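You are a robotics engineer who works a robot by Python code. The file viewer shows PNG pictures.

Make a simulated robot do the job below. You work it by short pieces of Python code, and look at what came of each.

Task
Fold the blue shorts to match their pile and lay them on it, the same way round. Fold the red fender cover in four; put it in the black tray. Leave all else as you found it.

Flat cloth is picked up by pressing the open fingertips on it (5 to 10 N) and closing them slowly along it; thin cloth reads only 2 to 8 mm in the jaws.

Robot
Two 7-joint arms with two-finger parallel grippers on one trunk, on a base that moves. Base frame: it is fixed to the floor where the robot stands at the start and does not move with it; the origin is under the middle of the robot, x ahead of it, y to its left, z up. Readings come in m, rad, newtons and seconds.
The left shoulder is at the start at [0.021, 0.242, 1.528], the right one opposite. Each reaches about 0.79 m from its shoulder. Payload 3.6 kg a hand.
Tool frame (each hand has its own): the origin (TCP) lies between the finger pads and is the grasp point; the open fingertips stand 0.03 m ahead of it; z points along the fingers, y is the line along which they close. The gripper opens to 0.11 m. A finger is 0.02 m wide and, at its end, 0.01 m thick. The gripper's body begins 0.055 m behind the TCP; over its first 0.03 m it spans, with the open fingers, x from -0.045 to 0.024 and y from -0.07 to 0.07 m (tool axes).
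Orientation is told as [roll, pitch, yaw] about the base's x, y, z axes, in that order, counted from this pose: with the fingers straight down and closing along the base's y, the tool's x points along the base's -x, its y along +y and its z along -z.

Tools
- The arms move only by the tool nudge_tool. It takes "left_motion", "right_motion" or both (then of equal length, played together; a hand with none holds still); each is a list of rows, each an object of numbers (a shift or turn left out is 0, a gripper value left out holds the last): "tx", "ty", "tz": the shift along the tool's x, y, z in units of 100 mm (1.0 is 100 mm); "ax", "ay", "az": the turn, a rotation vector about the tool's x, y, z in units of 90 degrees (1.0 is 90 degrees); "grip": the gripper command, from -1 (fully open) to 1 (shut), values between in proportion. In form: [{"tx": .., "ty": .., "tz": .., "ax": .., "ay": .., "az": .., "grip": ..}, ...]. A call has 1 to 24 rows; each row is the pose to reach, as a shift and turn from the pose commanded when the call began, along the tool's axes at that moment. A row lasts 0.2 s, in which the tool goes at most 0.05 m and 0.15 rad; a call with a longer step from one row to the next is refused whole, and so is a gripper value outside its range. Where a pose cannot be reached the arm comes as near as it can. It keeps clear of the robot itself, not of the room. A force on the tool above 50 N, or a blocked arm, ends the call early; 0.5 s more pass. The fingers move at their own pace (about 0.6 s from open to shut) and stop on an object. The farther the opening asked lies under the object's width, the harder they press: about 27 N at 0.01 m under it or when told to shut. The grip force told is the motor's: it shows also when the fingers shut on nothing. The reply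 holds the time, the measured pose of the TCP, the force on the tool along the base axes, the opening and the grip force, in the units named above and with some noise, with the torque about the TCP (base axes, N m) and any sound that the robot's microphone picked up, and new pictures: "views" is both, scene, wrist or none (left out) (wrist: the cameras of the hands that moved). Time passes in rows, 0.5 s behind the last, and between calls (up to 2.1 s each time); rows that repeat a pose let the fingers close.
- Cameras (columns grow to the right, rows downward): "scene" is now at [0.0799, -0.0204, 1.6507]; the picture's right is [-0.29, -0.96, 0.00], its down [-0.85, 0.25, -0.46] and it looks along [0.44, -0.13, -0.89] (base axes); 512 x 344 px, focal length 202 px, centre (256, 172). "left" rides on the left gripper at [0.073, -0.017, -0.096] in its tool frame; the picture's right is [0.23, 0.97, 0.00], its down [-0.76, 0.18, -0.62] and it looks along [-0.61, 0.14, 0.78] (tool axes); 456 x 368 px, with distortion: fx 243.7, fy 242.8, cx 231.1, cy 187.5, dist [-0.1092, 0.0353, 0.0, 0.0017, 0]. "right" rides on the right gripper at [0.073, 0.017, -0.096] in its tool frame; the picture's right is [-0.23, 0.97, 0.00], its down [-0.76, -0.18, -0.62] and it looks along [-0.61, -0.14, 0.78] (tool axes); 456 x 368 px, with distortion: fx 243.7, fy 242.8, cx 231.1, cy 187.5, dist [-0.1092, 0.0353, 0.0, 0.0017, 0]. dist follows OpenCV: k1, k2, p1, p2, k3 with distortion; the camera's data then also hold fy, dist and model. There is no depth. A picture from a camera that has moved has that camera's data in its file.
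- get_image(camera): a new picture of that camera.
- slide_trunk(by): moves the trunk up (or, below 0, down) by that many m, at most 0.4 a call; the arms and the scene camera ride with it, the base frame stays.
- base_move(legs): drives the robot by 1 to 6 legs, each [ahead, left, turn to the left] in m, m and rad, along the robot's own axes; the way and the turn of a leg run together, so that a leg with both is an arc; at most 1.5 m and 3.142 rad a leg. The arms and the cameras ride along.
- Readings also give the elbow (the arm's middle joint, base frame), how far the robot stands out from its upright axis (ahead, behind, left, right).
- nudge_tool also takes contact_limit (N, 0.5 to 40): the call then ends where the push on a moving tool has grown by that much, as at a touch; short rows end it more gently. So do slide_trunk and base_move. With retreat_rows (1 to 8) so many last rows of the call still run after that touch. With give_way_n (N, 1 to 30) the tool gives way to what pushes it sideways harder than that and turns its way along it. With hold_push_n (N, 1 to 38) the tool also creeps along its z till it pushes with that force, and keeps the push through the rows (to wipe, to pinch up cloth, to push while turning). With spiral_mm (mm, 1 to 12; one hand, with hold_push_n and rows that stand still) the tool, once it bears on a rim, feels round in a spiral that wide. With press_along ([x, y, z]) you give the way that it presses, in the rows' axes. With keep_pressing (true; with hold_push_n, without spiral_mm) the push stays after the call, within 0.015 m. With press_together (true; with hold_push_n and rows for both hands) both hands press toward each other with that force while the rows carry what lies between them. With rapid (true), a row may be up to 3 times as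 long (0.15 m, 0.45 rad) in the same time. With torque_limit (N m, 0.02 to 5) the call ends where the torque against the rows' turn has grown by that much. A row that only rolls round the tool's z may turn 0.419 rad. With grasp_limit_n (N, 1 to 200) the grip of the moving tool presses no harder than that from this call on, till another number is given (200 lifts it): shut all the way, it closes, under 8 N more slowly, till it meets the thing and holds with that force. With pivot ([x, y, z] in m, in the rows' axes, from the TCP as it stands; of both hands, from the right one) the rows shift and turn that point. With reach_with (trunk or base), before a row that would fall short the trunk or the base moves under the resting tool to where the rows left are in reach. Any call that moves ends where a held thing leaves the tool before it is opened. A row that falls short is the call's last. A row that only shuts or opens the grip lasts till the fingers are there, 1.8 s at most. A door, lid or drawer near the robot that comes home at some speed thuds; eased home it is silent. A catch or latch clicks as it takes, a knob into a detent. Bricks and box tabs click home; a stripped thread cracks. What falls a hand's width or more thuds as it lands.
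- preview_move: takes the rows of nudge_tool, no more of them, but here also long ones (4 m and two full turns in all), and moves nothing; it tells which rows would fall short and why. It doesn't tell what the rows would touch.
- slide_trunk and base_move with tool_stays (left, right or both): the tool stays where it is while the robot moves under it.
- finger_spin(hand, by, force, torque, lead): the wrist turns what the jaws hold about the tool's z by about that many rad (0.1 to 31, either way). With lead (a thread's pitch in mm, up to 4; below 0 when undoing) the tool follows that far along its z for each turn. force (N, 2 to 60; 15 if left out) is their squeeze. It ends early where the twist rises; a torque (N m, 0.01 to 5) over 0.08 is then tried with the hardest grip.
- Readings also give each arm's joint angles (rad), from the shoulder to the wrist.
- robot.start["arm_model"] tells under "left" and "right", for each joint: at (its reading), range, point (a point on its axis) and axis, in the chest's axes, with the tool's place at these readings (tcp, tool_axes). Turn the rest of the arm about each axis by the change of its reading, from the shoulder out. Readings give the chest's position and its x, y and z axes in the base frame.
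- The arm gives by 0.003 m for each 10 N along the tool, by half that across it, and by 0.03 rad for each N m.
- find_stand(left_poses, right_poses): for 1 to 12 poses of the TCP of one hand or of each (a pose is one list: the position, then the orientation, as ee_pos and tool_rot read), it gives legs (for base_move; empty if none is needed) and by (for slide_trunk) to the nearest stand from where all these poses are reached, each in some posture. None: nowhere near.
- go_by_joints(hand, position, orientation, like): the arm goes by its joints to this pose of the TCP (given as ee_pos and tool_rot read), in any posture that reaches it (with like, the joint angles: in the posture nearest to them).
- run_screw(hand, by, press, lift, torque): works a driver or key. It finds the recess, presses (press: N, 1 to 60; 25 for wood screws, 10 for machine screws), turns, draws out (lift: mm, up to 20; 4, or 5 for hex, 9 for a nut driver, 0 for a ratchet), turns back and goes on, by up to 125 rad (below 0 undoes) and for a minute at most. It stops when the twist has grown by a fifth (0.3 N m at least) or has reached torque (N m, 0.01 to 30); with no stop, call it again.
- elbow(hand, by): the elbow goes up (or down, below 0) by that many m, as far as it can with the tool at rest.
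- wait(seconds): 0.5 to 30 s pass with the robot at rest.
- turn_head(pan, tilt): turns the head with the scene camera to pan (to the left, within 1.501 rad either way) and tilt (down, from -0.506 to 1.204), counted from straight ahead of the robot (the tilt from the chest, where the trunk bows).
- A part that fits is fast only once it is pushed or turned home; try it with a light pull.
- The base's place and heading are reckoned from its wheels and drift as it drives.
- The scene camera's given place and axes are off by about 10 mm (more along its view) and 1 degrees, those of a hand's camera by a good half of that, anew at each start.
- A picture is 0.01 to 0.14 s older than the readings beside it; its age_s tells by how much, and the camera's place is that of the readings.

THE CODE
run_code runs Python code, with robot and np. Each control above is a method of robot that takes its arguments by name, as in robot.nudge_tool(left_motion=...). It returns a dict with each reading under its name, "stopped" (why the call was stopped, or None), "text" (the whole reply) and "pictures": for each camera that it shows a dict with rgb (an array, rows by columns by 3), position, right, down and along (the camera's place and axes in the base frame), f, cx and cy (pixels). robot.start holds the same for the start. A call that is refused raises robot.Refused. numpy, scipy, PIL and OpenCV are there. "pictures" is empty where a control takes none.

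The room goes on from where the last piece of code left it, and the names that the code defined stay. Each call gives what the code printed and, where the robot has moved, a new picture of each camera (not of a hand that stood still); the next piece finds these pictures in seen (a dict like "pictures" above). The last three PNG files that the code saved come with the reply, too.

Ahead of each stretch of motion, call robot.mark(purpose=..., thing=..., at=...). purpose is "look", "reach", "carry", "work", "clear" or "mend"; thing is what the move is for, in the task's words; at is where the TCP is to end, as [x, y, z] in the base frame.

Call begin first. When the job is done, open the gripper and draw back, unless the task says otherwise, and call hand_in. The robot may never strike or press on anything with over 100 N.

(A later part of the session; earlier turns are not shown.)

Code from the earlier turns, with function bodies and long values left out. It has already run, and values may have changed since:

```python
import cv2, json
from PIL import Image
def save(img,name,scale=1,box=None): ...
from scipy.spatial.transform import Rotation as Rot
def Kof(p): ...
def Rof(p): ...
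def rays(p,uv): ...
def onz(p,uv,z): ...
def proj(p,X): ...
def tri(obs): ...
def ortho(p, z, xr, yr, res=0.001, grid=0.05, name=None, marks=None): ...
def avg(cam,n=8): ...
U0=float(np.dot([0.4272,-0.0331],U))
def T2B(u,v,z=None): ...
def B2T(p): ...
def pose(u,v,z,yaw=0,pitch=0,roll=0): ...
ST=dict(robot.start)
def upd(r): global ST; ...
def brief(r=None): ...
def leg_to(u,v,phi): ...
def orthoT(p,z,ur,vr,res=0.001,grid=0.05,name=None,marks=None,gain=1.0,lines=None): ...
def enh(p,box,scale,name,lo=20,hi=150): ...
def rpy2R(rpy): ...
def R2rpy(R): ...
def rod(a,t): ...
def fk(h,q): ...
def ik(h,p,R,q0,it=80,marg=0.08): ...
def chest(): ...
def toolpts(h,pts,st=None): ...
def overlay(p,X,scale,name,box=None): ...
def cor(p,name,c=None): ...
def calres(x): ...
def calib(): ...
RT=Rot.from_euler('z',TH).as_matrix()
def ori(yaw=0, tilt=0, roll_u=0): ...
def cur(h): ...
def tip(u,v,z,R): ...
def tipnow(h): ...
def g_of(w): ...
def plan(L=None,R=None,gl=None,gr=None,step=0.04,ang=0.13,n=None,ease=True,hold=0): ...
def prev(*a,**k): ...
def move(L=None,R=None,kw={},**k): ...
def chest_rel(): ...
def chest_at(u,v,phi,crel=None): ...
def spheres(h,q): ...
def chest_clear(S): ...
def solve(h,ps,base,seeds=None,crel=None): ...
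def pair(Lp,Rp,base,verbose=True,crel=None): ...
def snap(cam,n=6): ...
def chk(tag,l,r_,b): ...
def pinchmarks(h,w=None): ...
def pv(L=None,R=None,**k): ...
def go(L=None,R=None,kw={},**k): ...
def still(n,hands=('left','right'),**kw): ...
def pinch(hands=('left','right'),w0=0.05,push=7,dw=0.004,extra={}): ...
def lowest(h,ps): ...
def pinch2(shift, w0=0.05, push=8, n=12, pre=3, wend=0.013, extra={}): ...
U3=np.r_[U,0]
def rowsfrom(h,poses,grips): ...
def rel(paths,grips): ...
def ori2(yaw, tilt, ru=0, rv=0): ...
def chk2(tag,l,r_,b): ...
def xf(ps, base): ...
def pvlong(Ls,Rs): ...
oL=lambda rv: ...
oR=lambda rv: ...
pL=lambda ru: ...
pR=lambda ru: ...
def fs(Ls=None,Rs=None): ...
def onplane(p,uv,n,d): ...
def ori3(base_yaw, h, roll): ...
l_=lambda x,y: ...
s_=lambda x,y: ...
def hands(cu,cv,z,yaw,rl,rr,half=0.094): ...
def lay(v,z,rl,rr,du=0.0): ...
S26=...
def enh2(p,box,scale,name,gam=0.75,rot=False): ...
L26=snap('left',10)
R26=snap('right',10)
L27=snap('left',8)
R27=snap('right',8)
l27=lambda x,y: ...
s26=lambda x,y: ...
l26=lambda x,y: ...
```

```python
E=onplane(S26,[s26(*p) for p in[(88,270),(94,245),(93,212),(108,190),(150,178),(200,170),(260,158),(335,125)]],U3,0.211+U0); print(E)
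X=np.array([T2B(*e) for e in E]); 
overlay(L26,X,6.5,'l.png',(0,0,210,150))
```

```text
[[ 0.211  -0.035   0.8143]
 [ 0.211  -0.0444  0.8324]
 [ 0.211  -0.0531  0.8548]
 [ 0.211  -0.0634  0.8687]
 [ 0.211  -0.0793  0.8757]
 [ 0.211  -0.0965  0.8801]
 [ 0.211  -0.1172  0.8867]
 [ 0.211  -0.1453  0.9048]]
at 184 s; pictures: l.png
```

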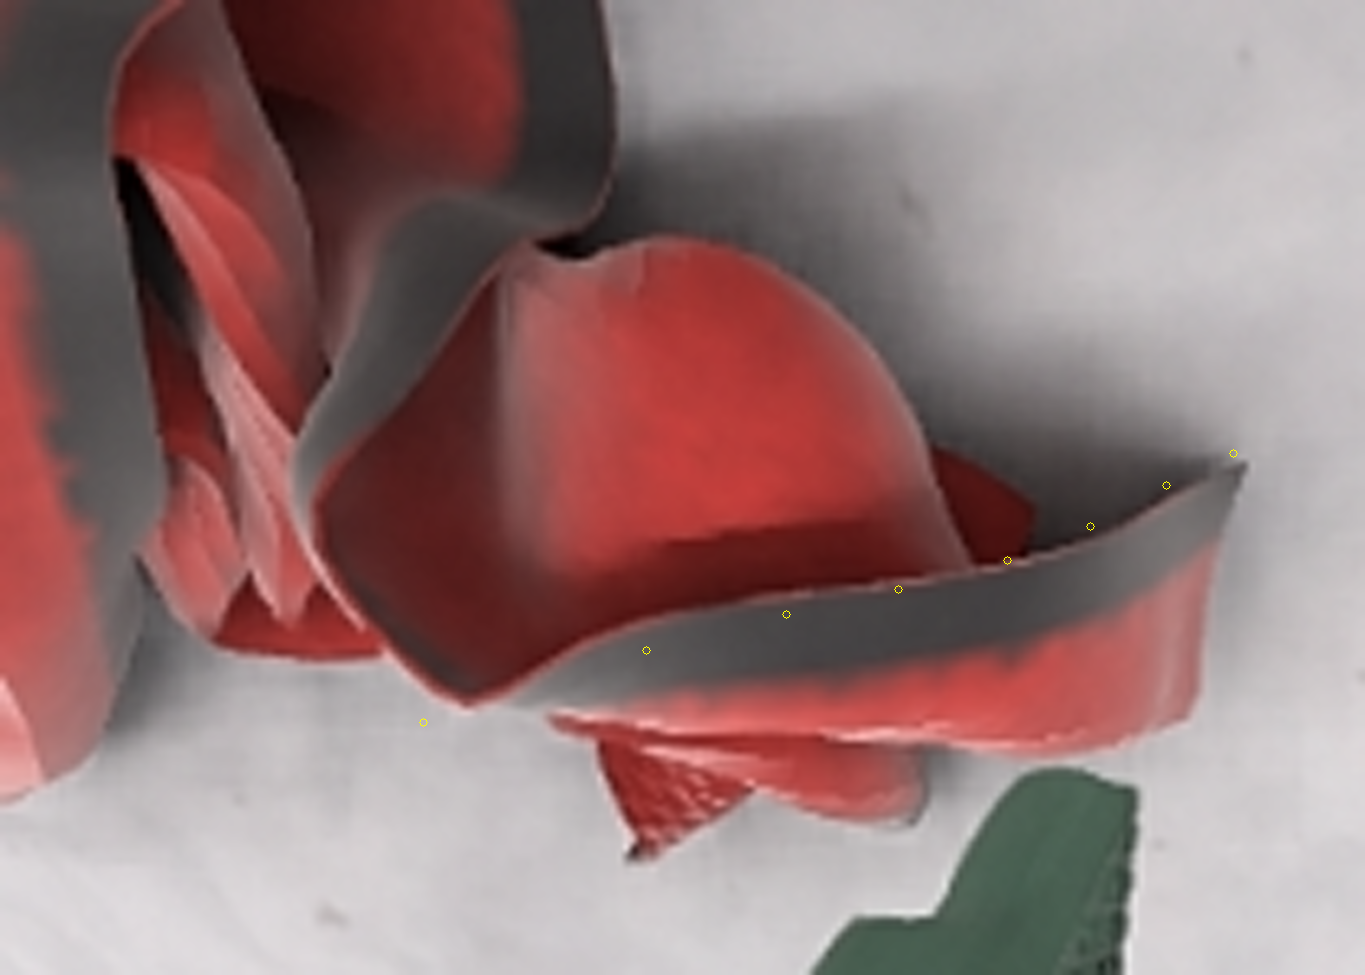

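```python
RA=ori(-12,46); zA=RT.T@RA[:,2]
A0=np.array([0.232,-0.045,0.821])
pre=A0-0.06*zA
print(pre,lowest('left',tip(*A0,RA)))
r=go([tip(0.20,-0.015,0.91,ori(-40,28)),tip(*pre,RA)],[tip(0.27,-0.38,0.97,ori(100,0)),tip(0.22,-0.52,0.98,ori(90,0))],gl=0.035,gr=0.06)
L28=snap('left',6)
def padpts(h,ps,w): return ps[0]+np.array([[x,s_*w/2,z] for s_ in(-1,1) for x in(-0.01,0.01) for z in(0.03,0.0)])@ps[1].T
overlay(L28,padpts('left',tip(*A0,RA),0.035),4.5,'l.png',(90,0,390,230))
```

```text
[ 0.1898 -0.036   0.8627] (np.float64(0.863), np.float64(0.827))
NOT MOVED: left hand would fall short: row 9, 10, 11, 12, 13 (row 9: joint 4 at its end (1 is at the shoulder); short by 0.006 m and 0.087 rad; the last pose is in reach with the trunk moved by 0.1 m; with reach_with the robot looks for a place from which the rows are in reach)
at 184 s; pictures: scene, l.png
```

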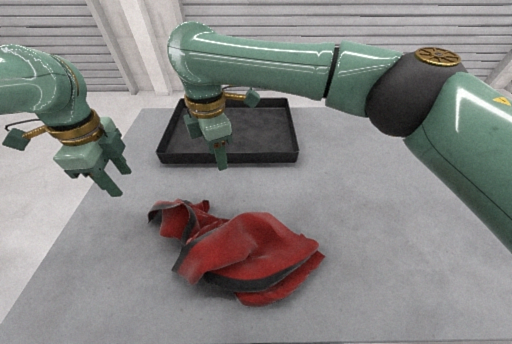

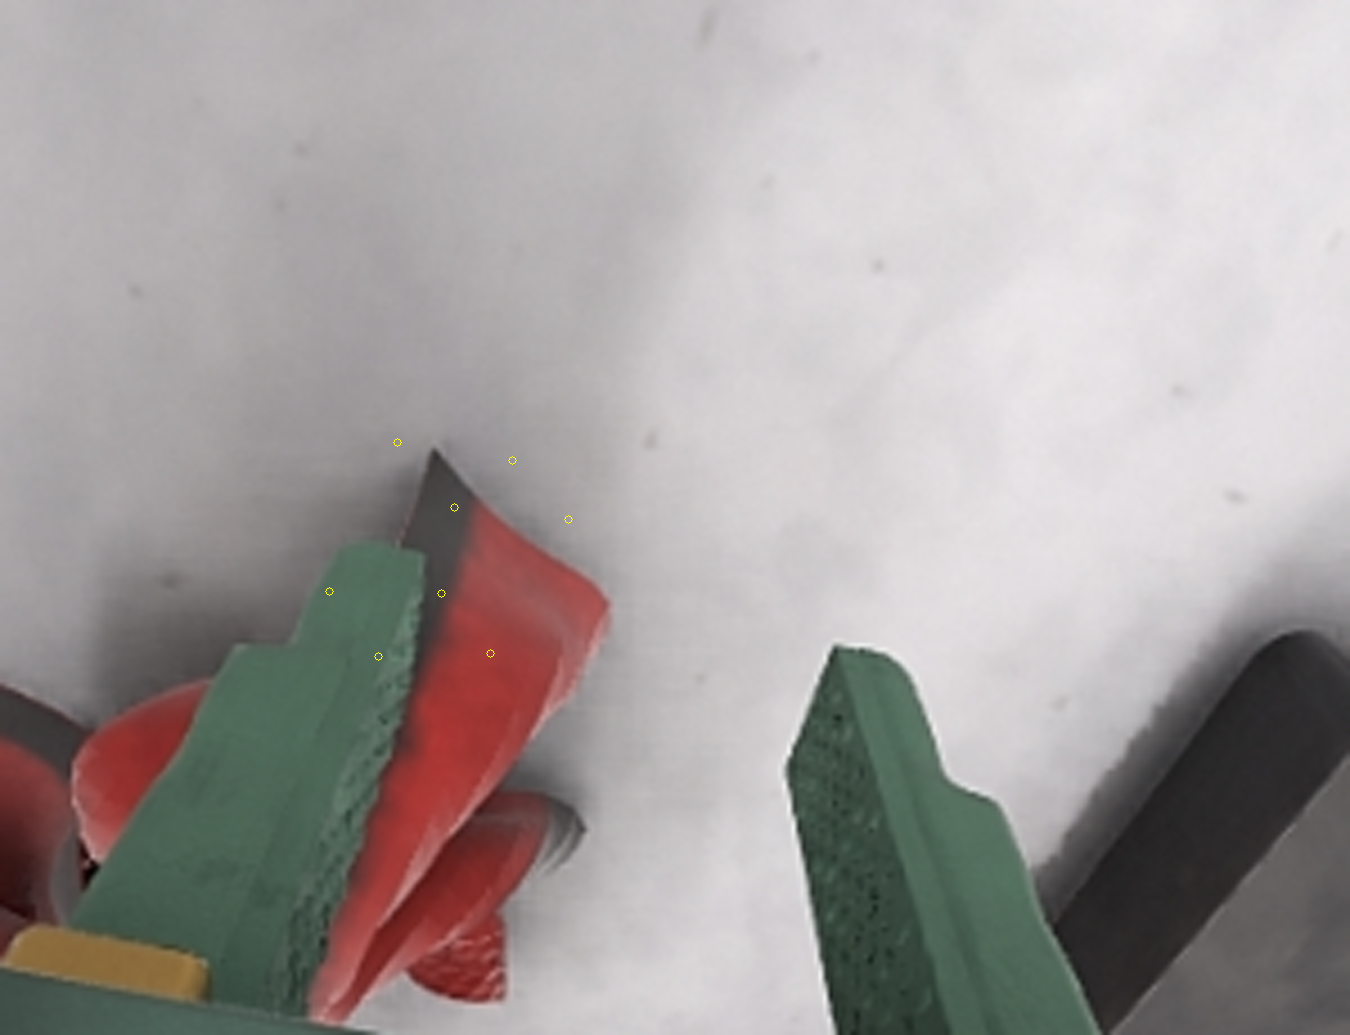

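```python
r=upd(robot.base_move(legs=[leg_to(-0.31,-0.30,0)])); brief(r)
r=go([tip(0.165,-0.022,0.895,ori(-40,28)),tip(*pre,RA)],[tip(0.18,-0.38,0.97,ori(100,0)),tip(0.15,-0.52,0.98,ori(90,0))],gl=0.035,gr=0.06)
L28=snap('left',6)
overlay(L28,padpts('left',tip(*A0,RA),0.035),4.5,'l.png',(90,0,390,230))
```

```text
stopped: None | t 185.2 base [0.16, -0.2639, 0.231] T [-0.3125 -0.2932]
left T [ 0.1424 -0.0086] z 0.9457 rot [0.0, -0.003, -1.244] F [-0.2, 0.6, 0.0] w 0.0498 gf 0.0 elb [-0.0512  0.2046] 1.1701
right T [ 0.2037 -0.2129] z 0.9555 rot [-0.002, 0.003, 2.243] F [0.0, 0.0, 0.3] w 0.0498 gf 0.1 elb [ 0.0861 -0.4771] 1.1429
stopped: None | t 188.8 base [0.16, -0.2639, 0.231] T [-0.3125 -0.2932]
left T [ 0.1692 -0.0321] z 0.8828 rot [0.002, -0.8, 0.012] F [0.5, 1.3, 2.4] w 0.0348 gf 0.1 elb [-0.1038  0.2342] 1.104
right T [ 0.1514 -0.5194] z 1.0097 rot [0.002, 0.002, 1.796] F [-0.1, 0.0, 0.1] w 0.0597 gf 0.0 elb [-0.0061 -0.7618] 1.1839
["left joints allow a turn about the tool's z of: [4.887, -1.396]", "right joints allow a turn about the tool's z of: [3.316, -3.84]"]
at 189 s; pictures: scene, right, left, l.png
```

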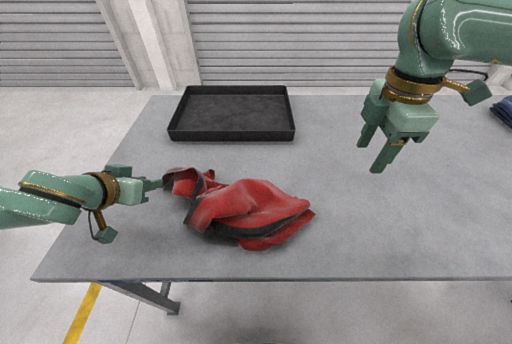

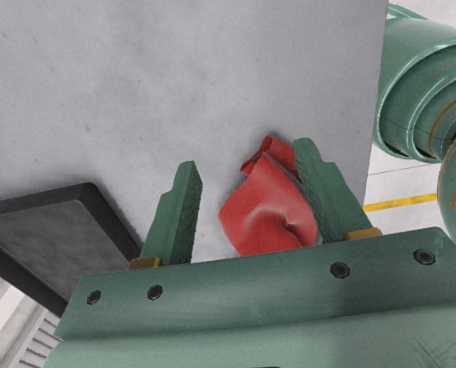

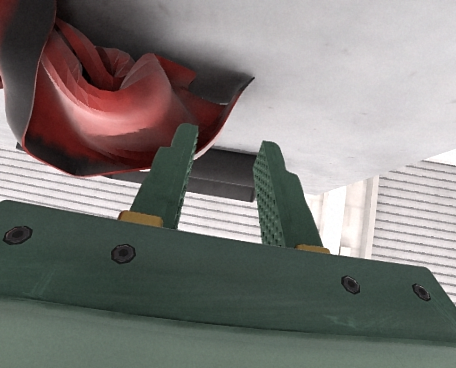

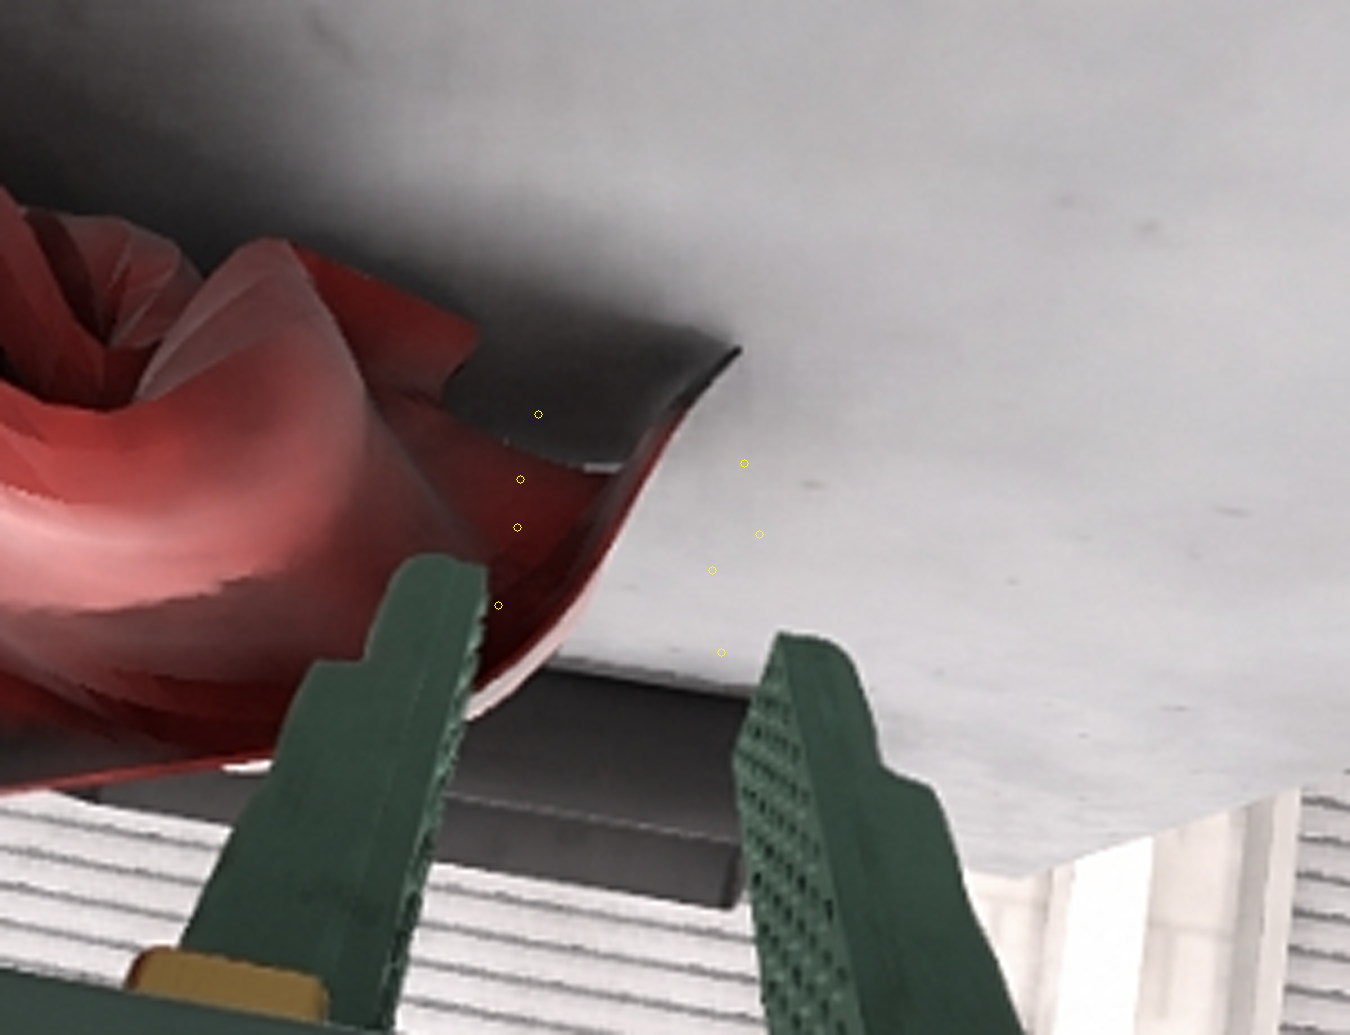

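```python
A1=A0+np.array([0.0,0.003,-0.002])
r=go([tip(*(A1-0.025*zA),RA),tip(*A1,RA)],None,step=0.02)
L28=snap('left',2); enh2(L28,(90,0,390,230),4,'a.png')
robot.mark(purpose='work',thing='red fender cover (grip corner)',at=list(cur('left')[0]))
r=upd(robot.nudge_tool(left_motion=[{'grip':1.0},{'grip':1.0}])); brief(r)
L28=snap('left',2); enh2(L28,(90,0,390,230),4,'l.png')
```

```text
stopped: None | t 190.2 base [0.16, -0.2639, 0.231] T [-0.3125 -0.2932]
left T [ 0.2111 -0.037 ] z 0.8403 rot [0.004, -0.805, 0.021] F [0.6, 1.4, 2.0] w 0.0348 gf 0.1 elb [-0.0672  0.2153] 1.086
right T [ 0.1518 -0.5194] z 1.0093 rot [0.002, 0.0, 1.796] F [-0.1, 0.0, 0.1] w 0.0597 gf 0.0 elb [-0.0062 -0.7617] 1.183
["left joints allow a turn about the tool's z of: [5.061, -1.571]"]
stopped: None | t 191.0 base [0.16, -0.2639, 0.231] T [-0.3125 -0.2932]
left T [ 0.2106 -0.0372] z 0.8399 rot [0.004, -0.805, 0.021] F [0.4, 1.5, 2.4] w 0.0021 gf 26.5 elb [-0.0672  0.2153] 1.086
right T [ 0.1517 -0.5194] z 1.0092 rot [0.002, 0.0, 1.796] F [-0.1, -0.2, 0.1] w 0.0597 gf 0.0 elb [-0.0062 -0.7617] 1.183
at 191 s; pictures: scene, left, a.png, l.png
```

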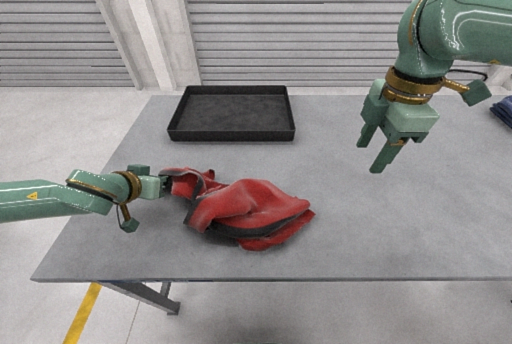

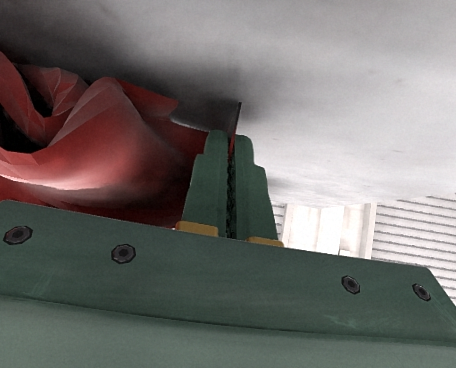

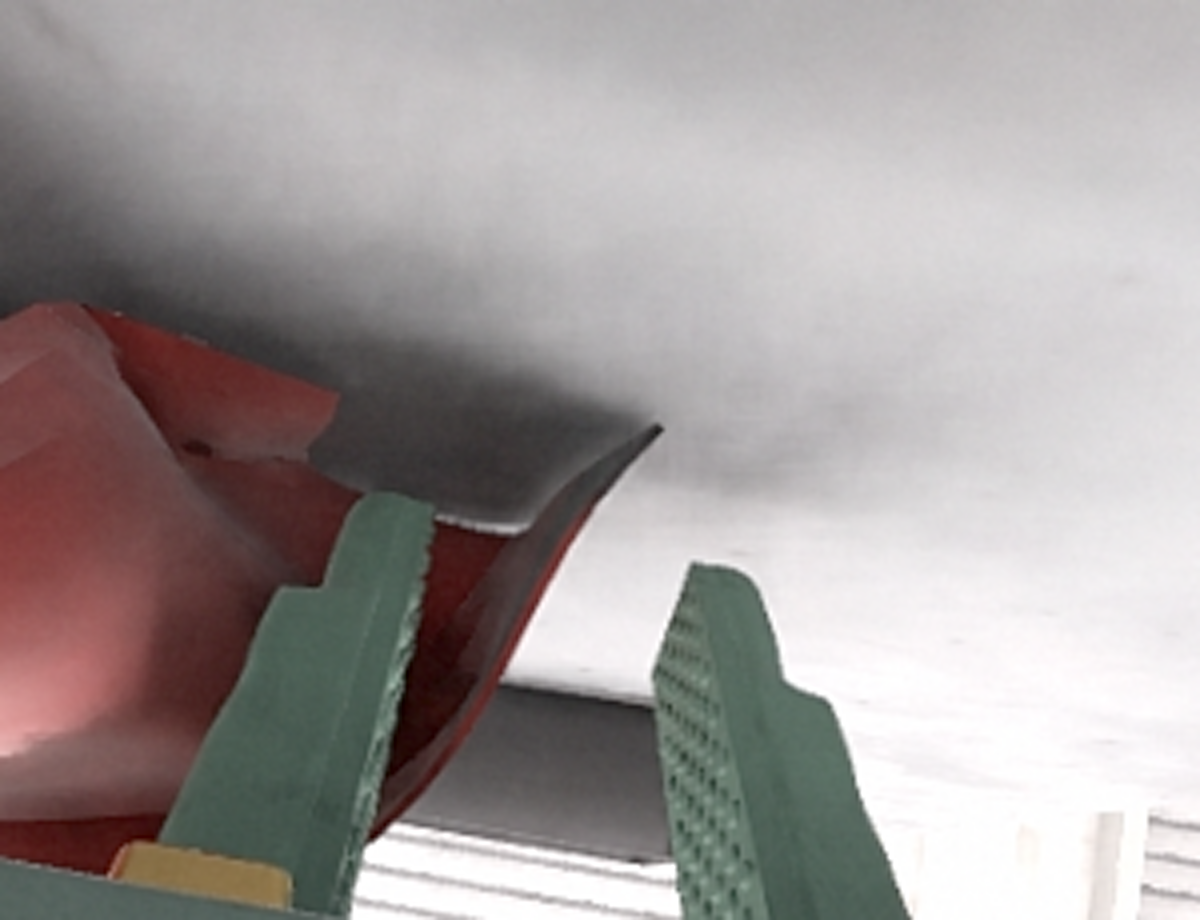

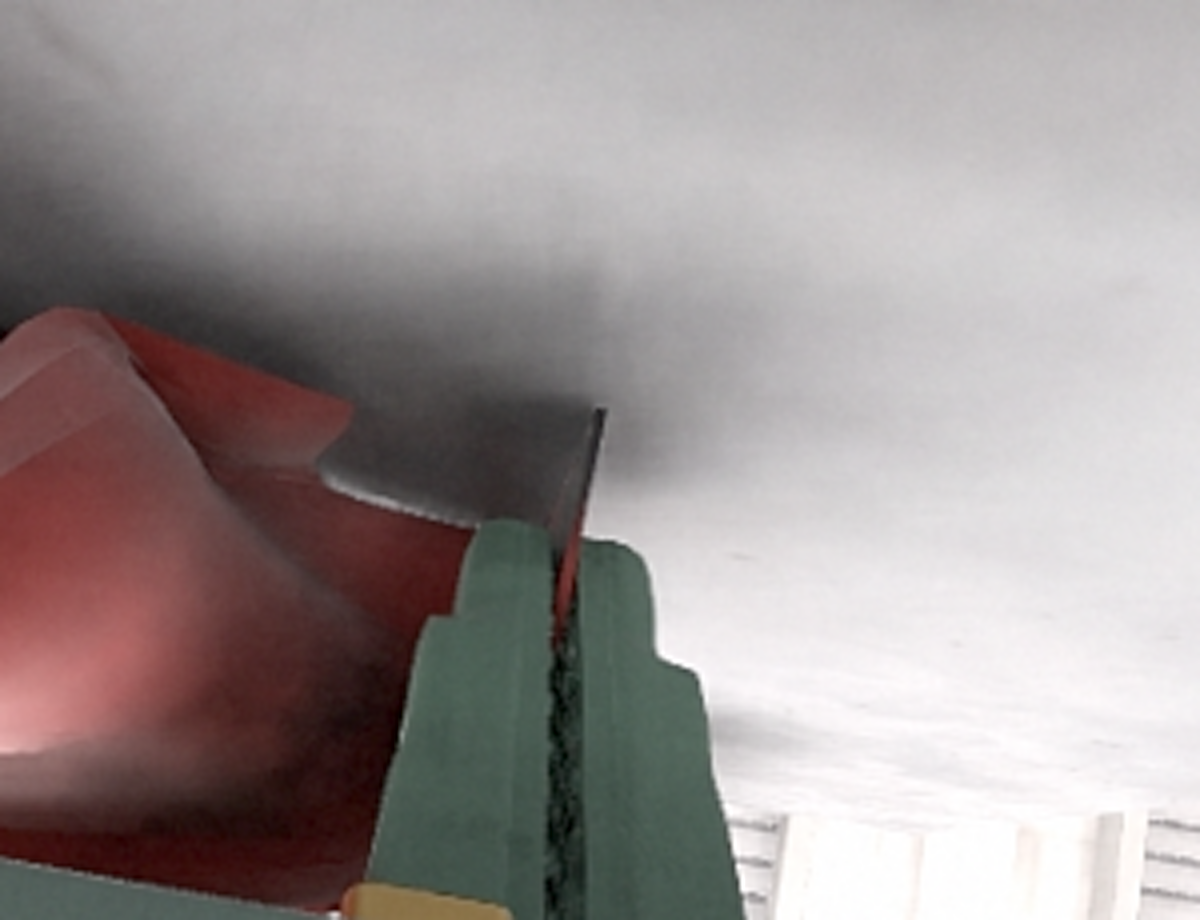

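```python
brief()
ps=snap('scene',3); pl=snap('left',3)
save(ps,'s.png') if False else None
import inspect
```

```text
stopped: None | t 191.0 base [0.16, -0.2639, 0.231] T [-0.3125 -0.2932]
left T [ 0.2106 -0.0372] z 0.8399 rot [0.004, -0.805, 0.021] F [0.4, 1.5, 2.4] w 0.0021 gf 26.5 elb [-0.0672  0.2153] 1.086
right T [ 0.1517 -0.5194] z 1.0092 rot [0.002, 0.0, 1.796] F [-0.1, -0.2, 0.1] w 0.0597 gf 0.0 elb [-0.0062 -0.7617] 1.183
at 191 s; pictures: none, as the robot has not moved
```

```python
save(ps['rgb'],'s.png',2); save(pl['rgb'],'l.png',2)
```

```text
at 191 s; pictures: s.png, l.png
```

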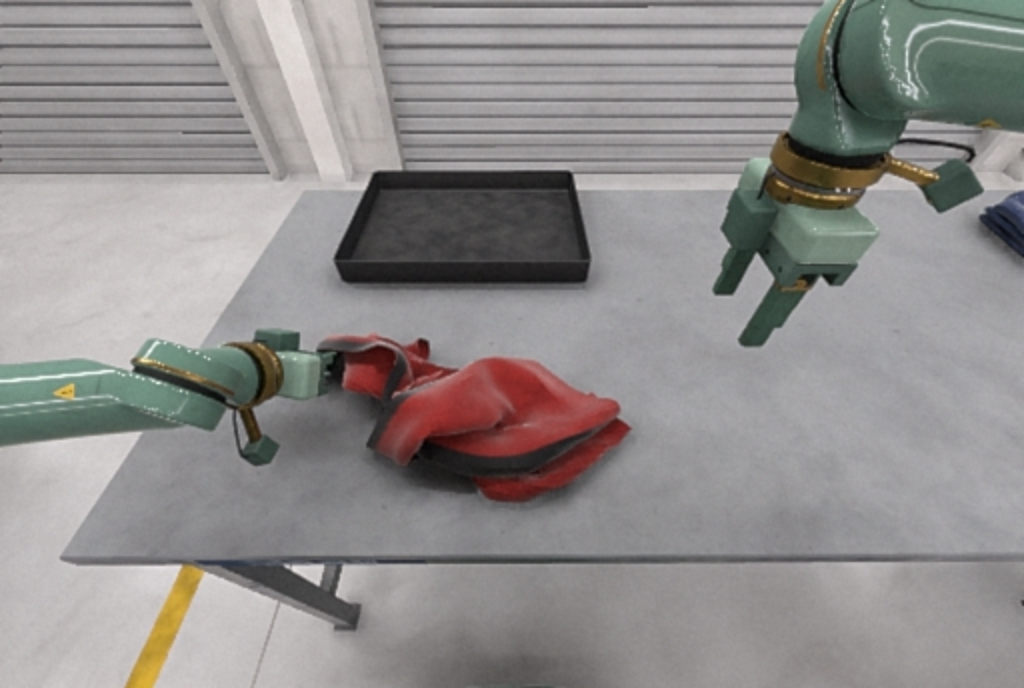

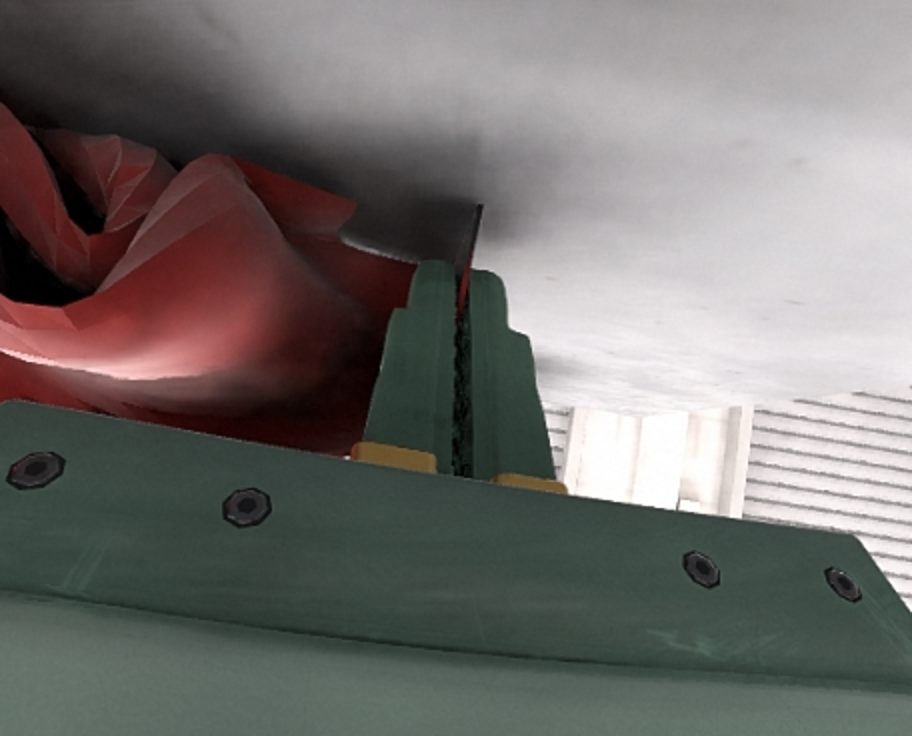

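```python
print(ST['left_joints'] if 'left_joints' in ST else [k for k in ST])
for j in robot.start['arm_model']['left']['joints'] if isinstance(robot.start['arm_model']['left'],dict) and 'joints' in robot.start['arm_model']['left'] else []: print(j)
for yaw,tl,z in [(-90,-20,1.1),(-120,-45,1.15),(-140,-60,1.2),(-150,-75,1.25)]:
    L=[tip(0.225,-0.06,0.90,ori(-25,30)),tip(0.21,-0.12,1.0,ori(yaw*0.55,5)),tip(0.20,-0.15,z,ori(yaw,tl))]
    o=plan(L,None); print(yaw,tl,len(o['left_motion']))
    try: print(pv(L,None)[:400])
    except Exception as e: print(e)
```

```text
['stopped', 'text', 'clock', 'left_ee_pos', 'left_tool_rot', 'left_ft_force', 'left_moment', 'left_gripper_width', 'left_gripper_force', 'left_joint angles', 'left_elbow', 'right_ee_pos', 'right_tool_rot', 'right_ft_force', 'right_moment', 'right_gripper_width', 'right_gripper_force', 'right_joint angles', 'right_elbow', 'trunk travel left (down, up)', 'robot x, y, heading', 'stands out', 'chest position', 'chest axes', 'head pan, tilt', 'pictures', 'arm_model', "left joints allow a turn about the tool's z of", "right joints allow a turn about the tool's z of", 'left hand out of reach, approached as far as the arm can', 'stopped in row 2 (left hand)', 'left_mean force', 'right_mean force', 'stopped in row 8 (left hand)', 'stopped in row 7 (left hand)']
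-90 -20 16
every row is in reach
-120 -45 21
every row is in reach
-140 -60 24
every row is in reach
-150 -75 26
the rows must be a list of 1 to 24 entries
at 191 s; pictures: scene
```

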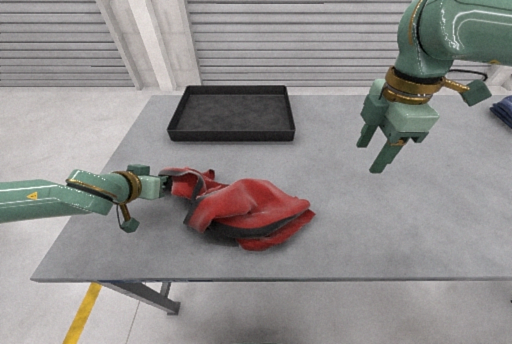

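```python
print(np.round(ST['left_joint angles'],2), np.round(ST['right_joint angles'],2))
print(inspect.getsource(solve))
am=robot.start['arm_model']['left']
print(type(am), am.keys() if isinstance(am,dict) else len(am))
base=(-0.3125,-0.2932,0)
for yaw,tl,z in [(-90,-20,1.1),(-120,-45,1.15),(-140,-60,1.2),(-150,-75,1.3),(-150,-80,1.45),(-180,-80,1.45),(-120,-70,1.4)]:
    s=solve('left',tip(0.20,-0.15,z,ori(yaw,tl)),base)
    s=sorted(s,key=lambda o:-min(o['jm']/0.3,o['cc']/0.03,o['tz']/0.06))
    print(yaw,tl,z,len(s),[(np.round(o['q'],1).tolist(),round(o['jm'],2),round(o['cc'],3)) for o in s[:2]])
```

```text
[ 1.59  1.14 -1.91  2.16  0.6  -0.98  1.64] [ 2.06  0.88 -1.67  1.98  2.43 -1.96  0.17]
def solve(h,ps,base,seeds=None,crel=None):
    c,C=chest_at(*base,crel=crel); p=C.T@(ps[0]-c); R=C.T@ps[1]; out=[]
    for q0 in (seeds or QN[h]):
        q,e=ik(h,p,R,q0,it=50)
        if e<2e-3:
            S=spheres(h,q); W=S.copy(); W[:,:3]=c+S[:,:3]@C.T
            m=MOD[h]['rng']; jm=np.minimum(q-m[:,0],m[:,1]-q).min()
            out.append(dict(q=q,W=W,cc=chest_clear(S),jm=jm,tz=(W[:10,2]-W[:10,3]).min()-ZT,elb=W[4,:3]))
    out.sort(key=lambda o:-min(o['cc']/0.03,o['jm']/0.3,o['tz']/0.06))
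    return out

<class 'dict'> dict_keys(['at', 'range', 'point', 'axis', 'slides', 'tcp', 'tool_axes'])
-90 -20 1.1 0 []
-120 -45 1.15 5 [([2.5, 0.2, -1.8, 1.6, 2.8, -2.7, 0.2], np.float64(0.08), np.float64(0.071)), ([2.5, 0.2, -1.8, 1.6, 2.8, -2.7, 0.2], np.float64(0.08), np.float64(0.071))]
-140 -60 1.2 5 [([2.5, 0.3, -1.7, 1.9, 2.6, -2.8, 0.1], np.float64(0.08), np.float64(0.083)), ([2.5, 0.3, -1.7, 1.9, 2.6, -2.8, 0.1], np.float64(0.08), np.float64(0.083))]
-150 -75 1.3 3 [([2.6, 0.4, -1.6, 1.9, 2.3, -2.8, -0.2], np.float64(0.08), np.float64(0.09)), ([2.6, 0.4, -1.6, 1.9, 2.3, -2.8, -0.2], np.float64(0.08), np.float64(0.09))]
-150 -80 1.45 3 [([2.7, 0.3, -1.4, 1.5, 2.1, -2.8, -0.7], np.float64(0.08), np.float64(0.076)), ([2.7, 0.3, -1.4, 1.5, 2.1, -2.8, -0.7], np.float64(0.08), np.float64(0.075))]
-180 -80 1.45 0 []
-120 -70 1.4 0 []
at 191 s; pictures: none, as the robot has not moved
```

```python
for k in ['at','range','point','axis']: print(k,np.round(np.array(am[k],float),3).tolist())
print(am['tcp'],am['tool_axes'])
def best(h,ps,base,crel=None):
    s=solve(h,ps,base,crel=crel)
    return (np.round(s[0]['q'],1).tolist(),round(float(s[0]['jm']),2),round(float(s[0]['cc']),3)) if s else None
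for yaw,tl,z in [(-90,0,1.0),(-90,-20,1.0),(-90,20,1.1),(-60,30,1.1),(-45,45,1.2),(-30,70,1.3),(0,80,1.4),(-45,80,1.4),(-90,70,1.3)]:
    print(yaw,tl,z,best('left',tip(0.20,-0.15,z,ori(yaw,tl)),base))
```

```text
at [0.011, -0.018, -0.628, 1.618, 0.656, -2.013, 1.3]
range [[-1.152, 2.967], [-0.401, 2.566], [-2.566, 2.566], [0.035, 2.513], [-2.862, 2.862], [-2.862, 2.862], [-3.002, 3.002]]
point [[0.02, 0.174, 0.0], [0.02, 0.242, 0.0], [0.021, 0.24, -0.093], [0.047, 0.219, -0.311], [0.122, 0.164, -0.334], [0.281, 0.049, -0.321], [0.28, 0.049, -0.376]]
axis [[0.0, -1.0, 0.0], [1.0, 0.0, 0.011], [-0.011, 0.018, 1.0], [-0.588, -0.809, 0.008], [-0.808, 0.586, -0.066], [-0.833, -0.238, 0.5], [0.001, -0.006, 1.0]]
[0.2804, 0.05, -0.5111] [[-1.0, -0.0037, 0.0012], [-0.0037, 1.0, 0.0055], [-0.0012, 0.0055, -1.0]]
-90 0 1.0 ([1.9, 0.6, -1.5, 1.7, 2.5, -2.1, 0.3], 0.4, 0.132)
-90 -20 1.0 ([2.0, 0.4, -1.6, 1.6, 2.6, -2.5, 0.6], 0.23, 0.106)
-90 20 1.1 ([2.0, 0.7, -1.3, 1.6, 2.7, -2.1, 0.1], 0.2, 0.143)
-60 30 1.1 ([1.7, 0.8, -0.9, 1.9, 2.3, -2.0, 0.7], 0.52, 0.155)
-45 45 1.2 ([1.8, 0.8, -0.8, 2.0, 2.2, -2.0, 1.0], 0.56, 0.155)
-30 70 1.3 ([1.8, 0.8, -0.6, 2.1, 1.8, -1.8, 1.3], 0.4, 0.154)
0 80 1.4 ([2.5, 0.6, -1.3, 2.0, 1.7, -2.0, 1.9], 0.44, 0.127)
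-45 80 1.4 ([1.9, 0.7, -0.6, 1.8, 1.9, -1.6, 0.9], 0.69, 0.151)
-90 70 1.3 ([1.7, 0.5, -0.3, 1.4, 2.7, -2.2, 0.3], 0.15, 0.131)
at 191 s; pictures: none, as the robot has not moved
```

```python
robot.mark(purpose='work',thing='red fender cover',at=[float(x) for x in T2B(0.19,-0.12,1.6)])
L=[tip(0.225,-0.055,0.90,ori(-25,30)),tip(0.21,-0.09,1.02,ori(-70,3)),tip(0.19,-0.12,1.2,ori(-135,-55))]
print(len(plan(L,None)['left_motion']))
r=go(L,None)
if r is not None and not r['stopped']:
    print(np.round(ST['left_joint angles'],2))
    r=upd(robot.slide_trunk(by=0.4)); brief(r); print(r['text'])
```

```text
23
stopped: None | t 196.1 base [0.16, -0.2639, 0.231] T [-0.3125 -0.2932]
left T [ 0.1736 -0.1358] z 1.2177 rot [-0.005, 0.958, -2.131] F [-0.9, 2.0, -0.7] w 0.0021 gf 26.9 elb [-0.0242  0.0287] 1.3551
right T [ 0.1522 -0.5194] z 1.0091 rot [0.002, 0.0, 1.796] F [-0.2, -0.2, 0.2] w 0.0597 gf 0.0 elb [-0.0064 -0.7617] 1.1839
["left joints allow a turn about the tool's z of: [3.142, -3.491]"]
[ 2.67  0.37 -1.88  1.91  2.49 -2.44 -0.16]
stopped: None | t 201.7 base [0.16, -0.2639, 0.231] T [-0.3125 -0.2932]
left T [ 0.174  -0.1352] z 1.6176 rot [0.007, 0.962, -2.121] F [-1.2, 1.5, -0.7] w 0.0021 gf 26.7 elb [-0.0888 -0.0023] 1.7622
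right T [ 0.1517 -0.5194] z 1.4090 rot [-0.003, 0.0, 1.796] F [-0.3, 0.0, 0.2] w 0.0597 gf 0.2 elb [-0.0483 -0.7292] 1.581
clock: 201.7
left_ee_pos: [0.5981, -0.0, 1.6176]
left_tool_rot: [0.007, 0.962, -2.121]
left_ft_force: [-1.2, 1.5, -0.7]
left_moment: [-0.17, -0.08, -0.16]
left_gripper_width: 0.0021
left_gripper_force: 26.7
left_joint angles: [2.478, 0.258, -2.084, 1.663, 2.231, -2.084, -0.525]
left_elbow: [0.3121, 0.0701, 1.7622]
right_ee_pos: [0.6633, -0.3793, 1.409]
right_tool_rot: [-0.003, 0.0, 1.796]
right_ft_force: [-0.3, 0.0, 0.2]
right_moment: [0.0, -0.03, 0.0]
right_gripper_width: 0.0597
right_gripper_force: 0.2
right_joint angles: [1.798, 0.742, -1.662, 1.662, 2.382, -1.972, -0.007]
right_elbow: [0.5159, -0.6289, 1.581]
trunk travel left (down, up): [-0.642, 0.121]
robot x, y, heading: [0.16, -0.2639, 0.231]
stands out: [0.52, 0.33, 0.36, 0.5]
chest position: [0.163, -0.2685, 1.5288]
chest axes: [[0.9744, 0.2247, -0.0039], [-0.2247, 0.9744, 0.0], [0.0038, 0.0008, 1.0]]
head pan, tilt: [-0.002, 0.85]
at 202 s; pictures: scene, right, left
```

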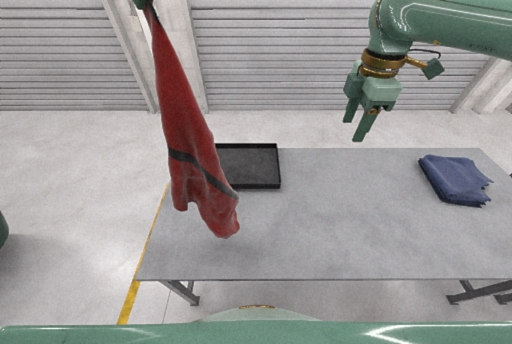

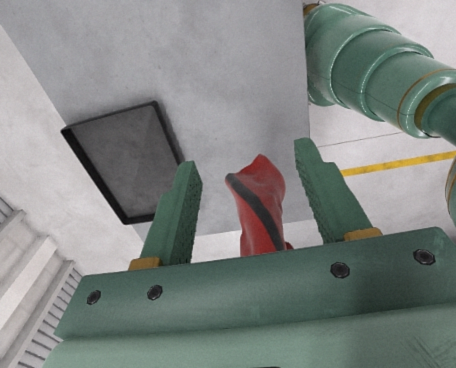

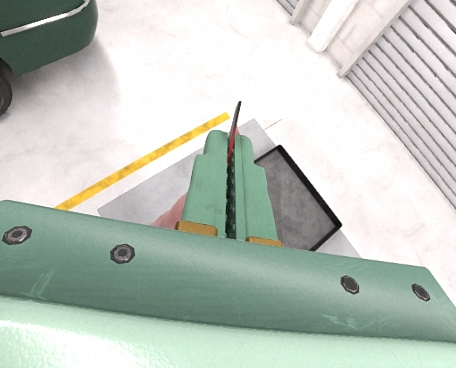

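```python
ps=snap('scene',6); pr=snap('right',6)
enh2(ps,(120,0,280,260),5,'s.png'); enh2(pr,(190,130,330,270),6,'r.png')
```

```text
at 205 s; pictures: s.png, r.png
```

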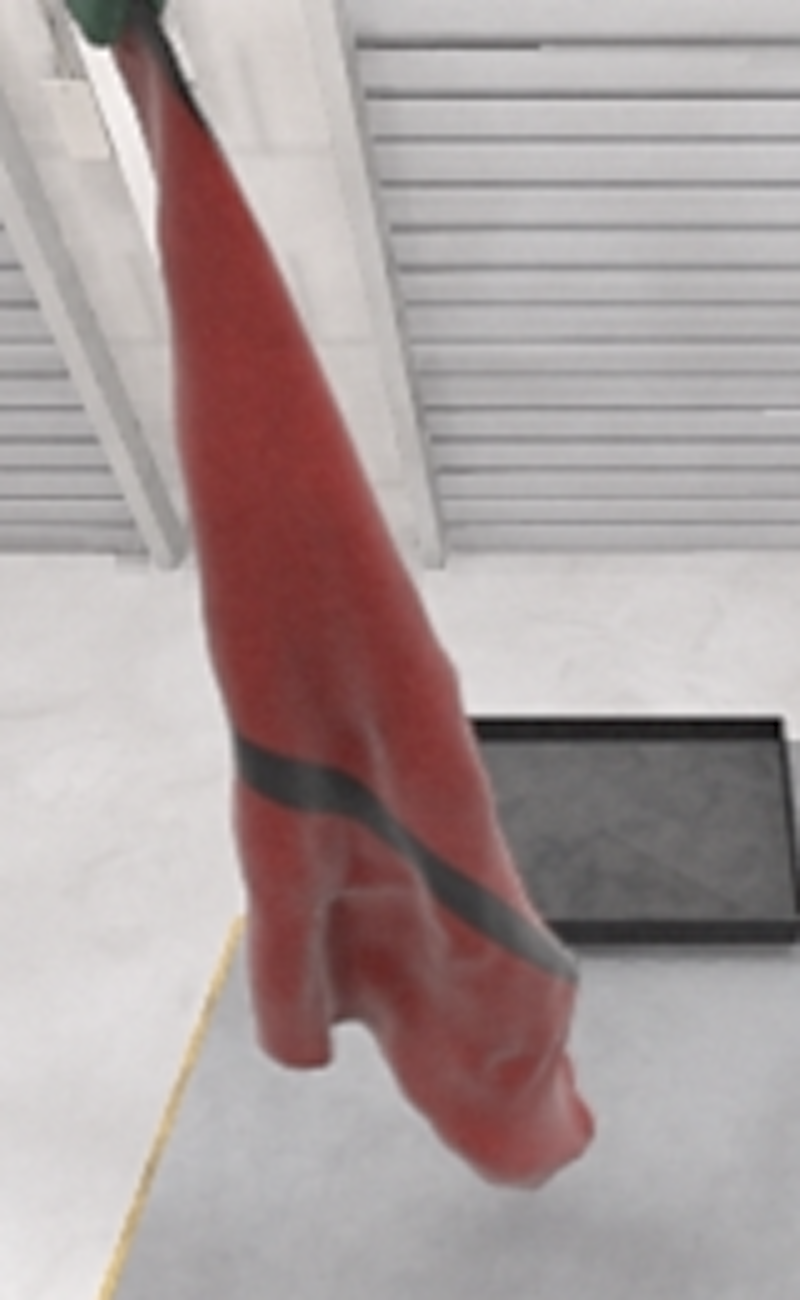

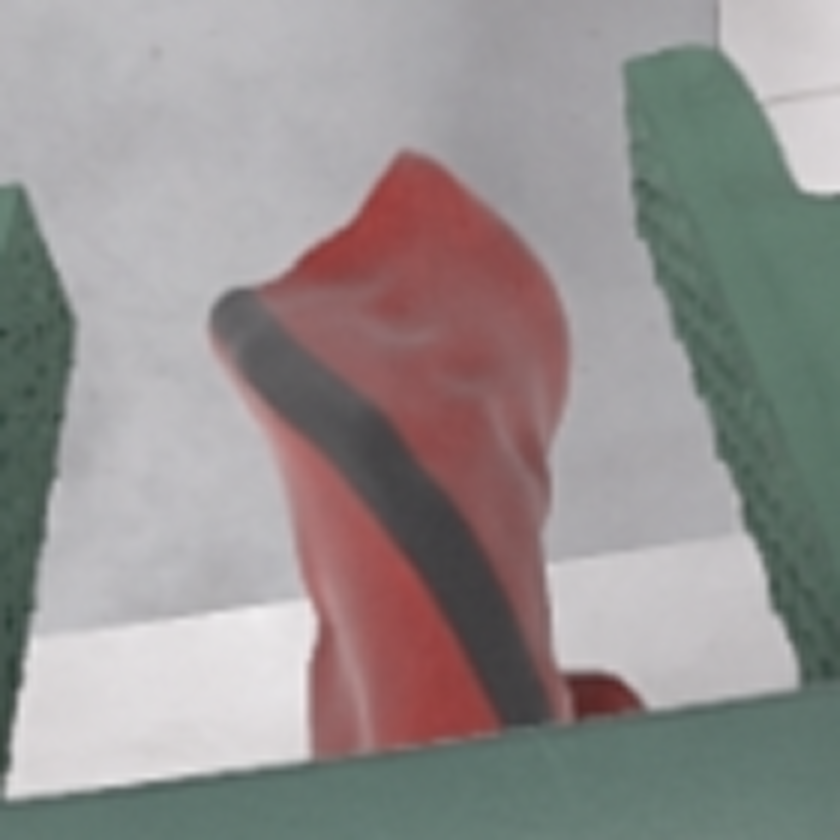

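```python
A=tipnow('left'); print('A',A)
for nm,a,b in [('C',(238.4,226),(258,155.3)),('C2',(226,237),(285,190)),('C3',(230,236),(275,168)),('stripe end',(235,195),(228.3,181.7))]:
    X,e=tri([(ps,a),(pr,b)]); Xt=np.r_[B2T(X),X[2]]; print(nm,np.round(Xt,3),e,'dist from A %.3f'%np.linalg.norm(Xt-A))
for uv in [(167,150),(172,208),(182,213),(190,203),(200,219),(226,237),(238,226),(235,195),(211,134),(161,25)]:
    for u in (0.12,0.19):
        X=onplane(ps,[uv],U3,u+U0)[0]; print(uv,u,np.round(X,3),'%.3f'%np.linalg.norm(X-A),end=' | ')
    print()
print(np.r_[B2T(np.array(ps['position'])),ps['position'][2]])
```

```text
A [ 0.1914 -0.1178  1.6004]
C [ 0.154 -0.229  0.898] [array([0.2, 0.3]), array([-0.3,  0.5])] dist from A 0.712
C2 [ 0.084 -0.185  0.998] [array([-2.8, -4.7]), array([ 4.5, -5.6])] dist from A 0.615
C3 [ 0.107 -0.197  0.922] [array([-0.8, -1.1]), array([ 1.1, -1.5])] dist from A 0.688
stripe end [ 0.244 -0.218  0.987] [array([0.5, 0.8]), array([-0.7,  1.2])] dist from A 0.624
(167, 150) 0.12 [ 0.12  -0.099  1.358] 0.254 | (167, 150) 0.19 [ 0.19  -0.057  1.292] 0.314 | 
(172, 208) 0.12 [ 0.12  -0.03   1.105] 0.509 | (172, 208) 0.19 [0.19  0.025 0.987] 0.630 | 
(182, 213) 0.12 [ 0.12  -0.053  1.072] 0.537 | (182, 213) 0.19 [ 0.19  -0.003  0.947] 0.663 | 
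(190, 203) 0.12 [ 0.12  -0.095  1.134] 0.473 | (190, 203) 0.19 [ 0.19  -0.053  1.022] 0.582 | 
(200, 219) 0.12 [ 0.12  -0.104  1.029] 0.576 | (200, 219) 0.19 [ 0.19  -0.064  0.895] 0.708 | 
(226, 237) 0.12 [ 0.12  -0.177  0.872] 0.734 | (226, 237) 0.19 [ 0.19  -0.153  0.706] 0.896 | 
(238, 226) 0.12 [ 0.12  -0.233  0.971] 0.644 | (238, 226) 0.19 [ 0.19  -0.22   0.826] 0.782 | 
(235, 195) 0.12 [ 0.12  -0.238  1.176] 0.447 | (235, 195) 0.19 [ 0.19  -0.226  1.072] 0.539 | 
(211, 134) 0.12 [ 0.12  -0.205  1.403] 0.228 | (211, 134) 0.19 [ 0.19  -0.186  1.347] 0.263 | 
(161, 25) 0.12 [ 0.12  -0.168  1.592] 0.088 | (161, 25) 0.19 [ 0.19  -0.142  1.576] 0.034 | 
[-0.2164 -0.2959  1.6715]
at 205 s; pictures: none, as the robot has not moved
```

```python
def crel_now():
    x,y,h=ST['robot x, y, heading']; c=np.array(ST['chest position']); C=np.array(ST['chest axes']).T
    Rz=Rot.from_euler('z',-h).as_matrix()
    return Rz@(c-np.array([x,y,0])),Rz@C
print(crel_now())
for yaw,tl,z in [(-75,-10,1.56),(-75,0,1.56),(-60,0,1.56),(-60,10,1.56),(-90,-20,1.55),(-45,10,1.56)]:
    L=[tip(0.17,-0.20,z,ori(yaw,tl))]; Rr=[tip(0.0,-0.42,1.07,ori(45,55))]
    print(yaw,tl,z,len(plan(L,Rr)['left_motion']),pv(L,Rr)[:300])
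```

```text
(array([ 0.0019, -0.0052,  1.5288]), array([[ 1.    ,  0.0044,  0.0039],
       [-0.0044,  1.    , -0.0001],
       [-0.0039,  0.    ,  1.    ]]))
-75 -10 1.56 12 left hand would fall short: row 8, 9, 10, 11, 12 (row 8: joint 5 at its end (1 is at the shoulder); short by 0.006 m and 0.087 rad; another posture of the arm reaches the last pose; with reach_with the robot looks for a place from which the rows are in reach)
-75 0 1.56 12 left hand would fall short: row 9, 10, 11, 12 (row 9: joint 5 at its end (1 is at the shoulder); short by 0.005 m and 0.07 rad; another posture of the arm reaches the last pose; with reach_with the robot looks for a place from which the rows are in reach)
-60 0 1.56 14 left hand would fall short: row 10, 11, 12, 13, 14 (row 10: joint 5 at its end (1 is at the shoulder); short by 0.006 m and 0.122 rad; another posture of the arm reaches the last pose; with reach_with the robot looks for a place from which the rows are in reach)
-60 10 1.56 15 every row is in reach
-90 -20 1.55 11 left hand would fall short: row 8, 9, 10, 11 (row 8: joint 5 at its end (1 is at the shoulder); short by 0.004 m and 0.035 rad; another posture of the arm reaches the last pose; with reach_with the robot looks for a place from which the rows are in reach)
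-45 10 1.56 16 every row is in reach
at 205 s; pictures: scene
```

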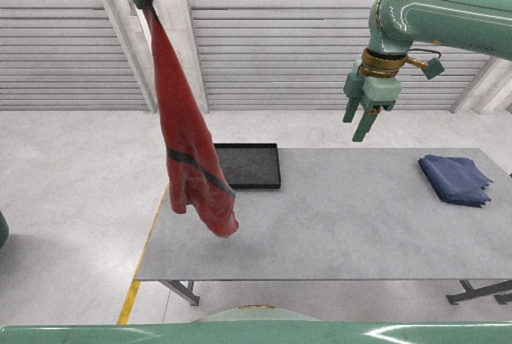

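```python
robot.mark(purpose='reach',thing='red fender cover',at=[float(x) for x in T2B(0.0,-0.44,1.09)])
L=[tip(0.17,-0.20,1.57,ori(-60,12))]; Rr=[tip(0.0,-0.44,1.09,ori(45,55))]
r=go(L,Rr)
print(np.round(ST['left_joint angles'],2),np.round(ST['right_joint angles'],2))
ps=snap('scene',4); pr=snap('right',4)
enh2(ps,(140,0,320,270),4,'s.png'); enh2(pr,(0,0,456,368),2,'r.png',rot=True)
```

```text
stopped: None | t 208.2 base [0.16, -0.2639, 0.231] T [-0.3125 -0.2932]
left T [ 0.1661 -0.1953] z 1.6006 rot [-0.008, -0.211, -0.819] F [0.4, 0.2, -0.8] w 0.0021 gf 26.8 elb [-0.0504  0.0358] 1.7079
right T [-0.0198 -0.4582] z 1.1079 rot [0.003, -0.958, 1.014] F [0.3, -0.2, -0.3] w 0.0597 gf 0.1 elb [-0.2549 -0.7932] 1.349
["left joints allow a turn about the tool's z of: [4.189, -2.618]", "right joints allow a turn about the tool's z of: [3.665, -5.236]"]
[ 2.24  0.39 -1.8   1.26  2.81 -1.94  0.45] [ 0.14  1.03 -1.16  2.09 -0.19 -0.42  1.09]
at 210 s; pictures: scene, right, left, s.png, r.png
```

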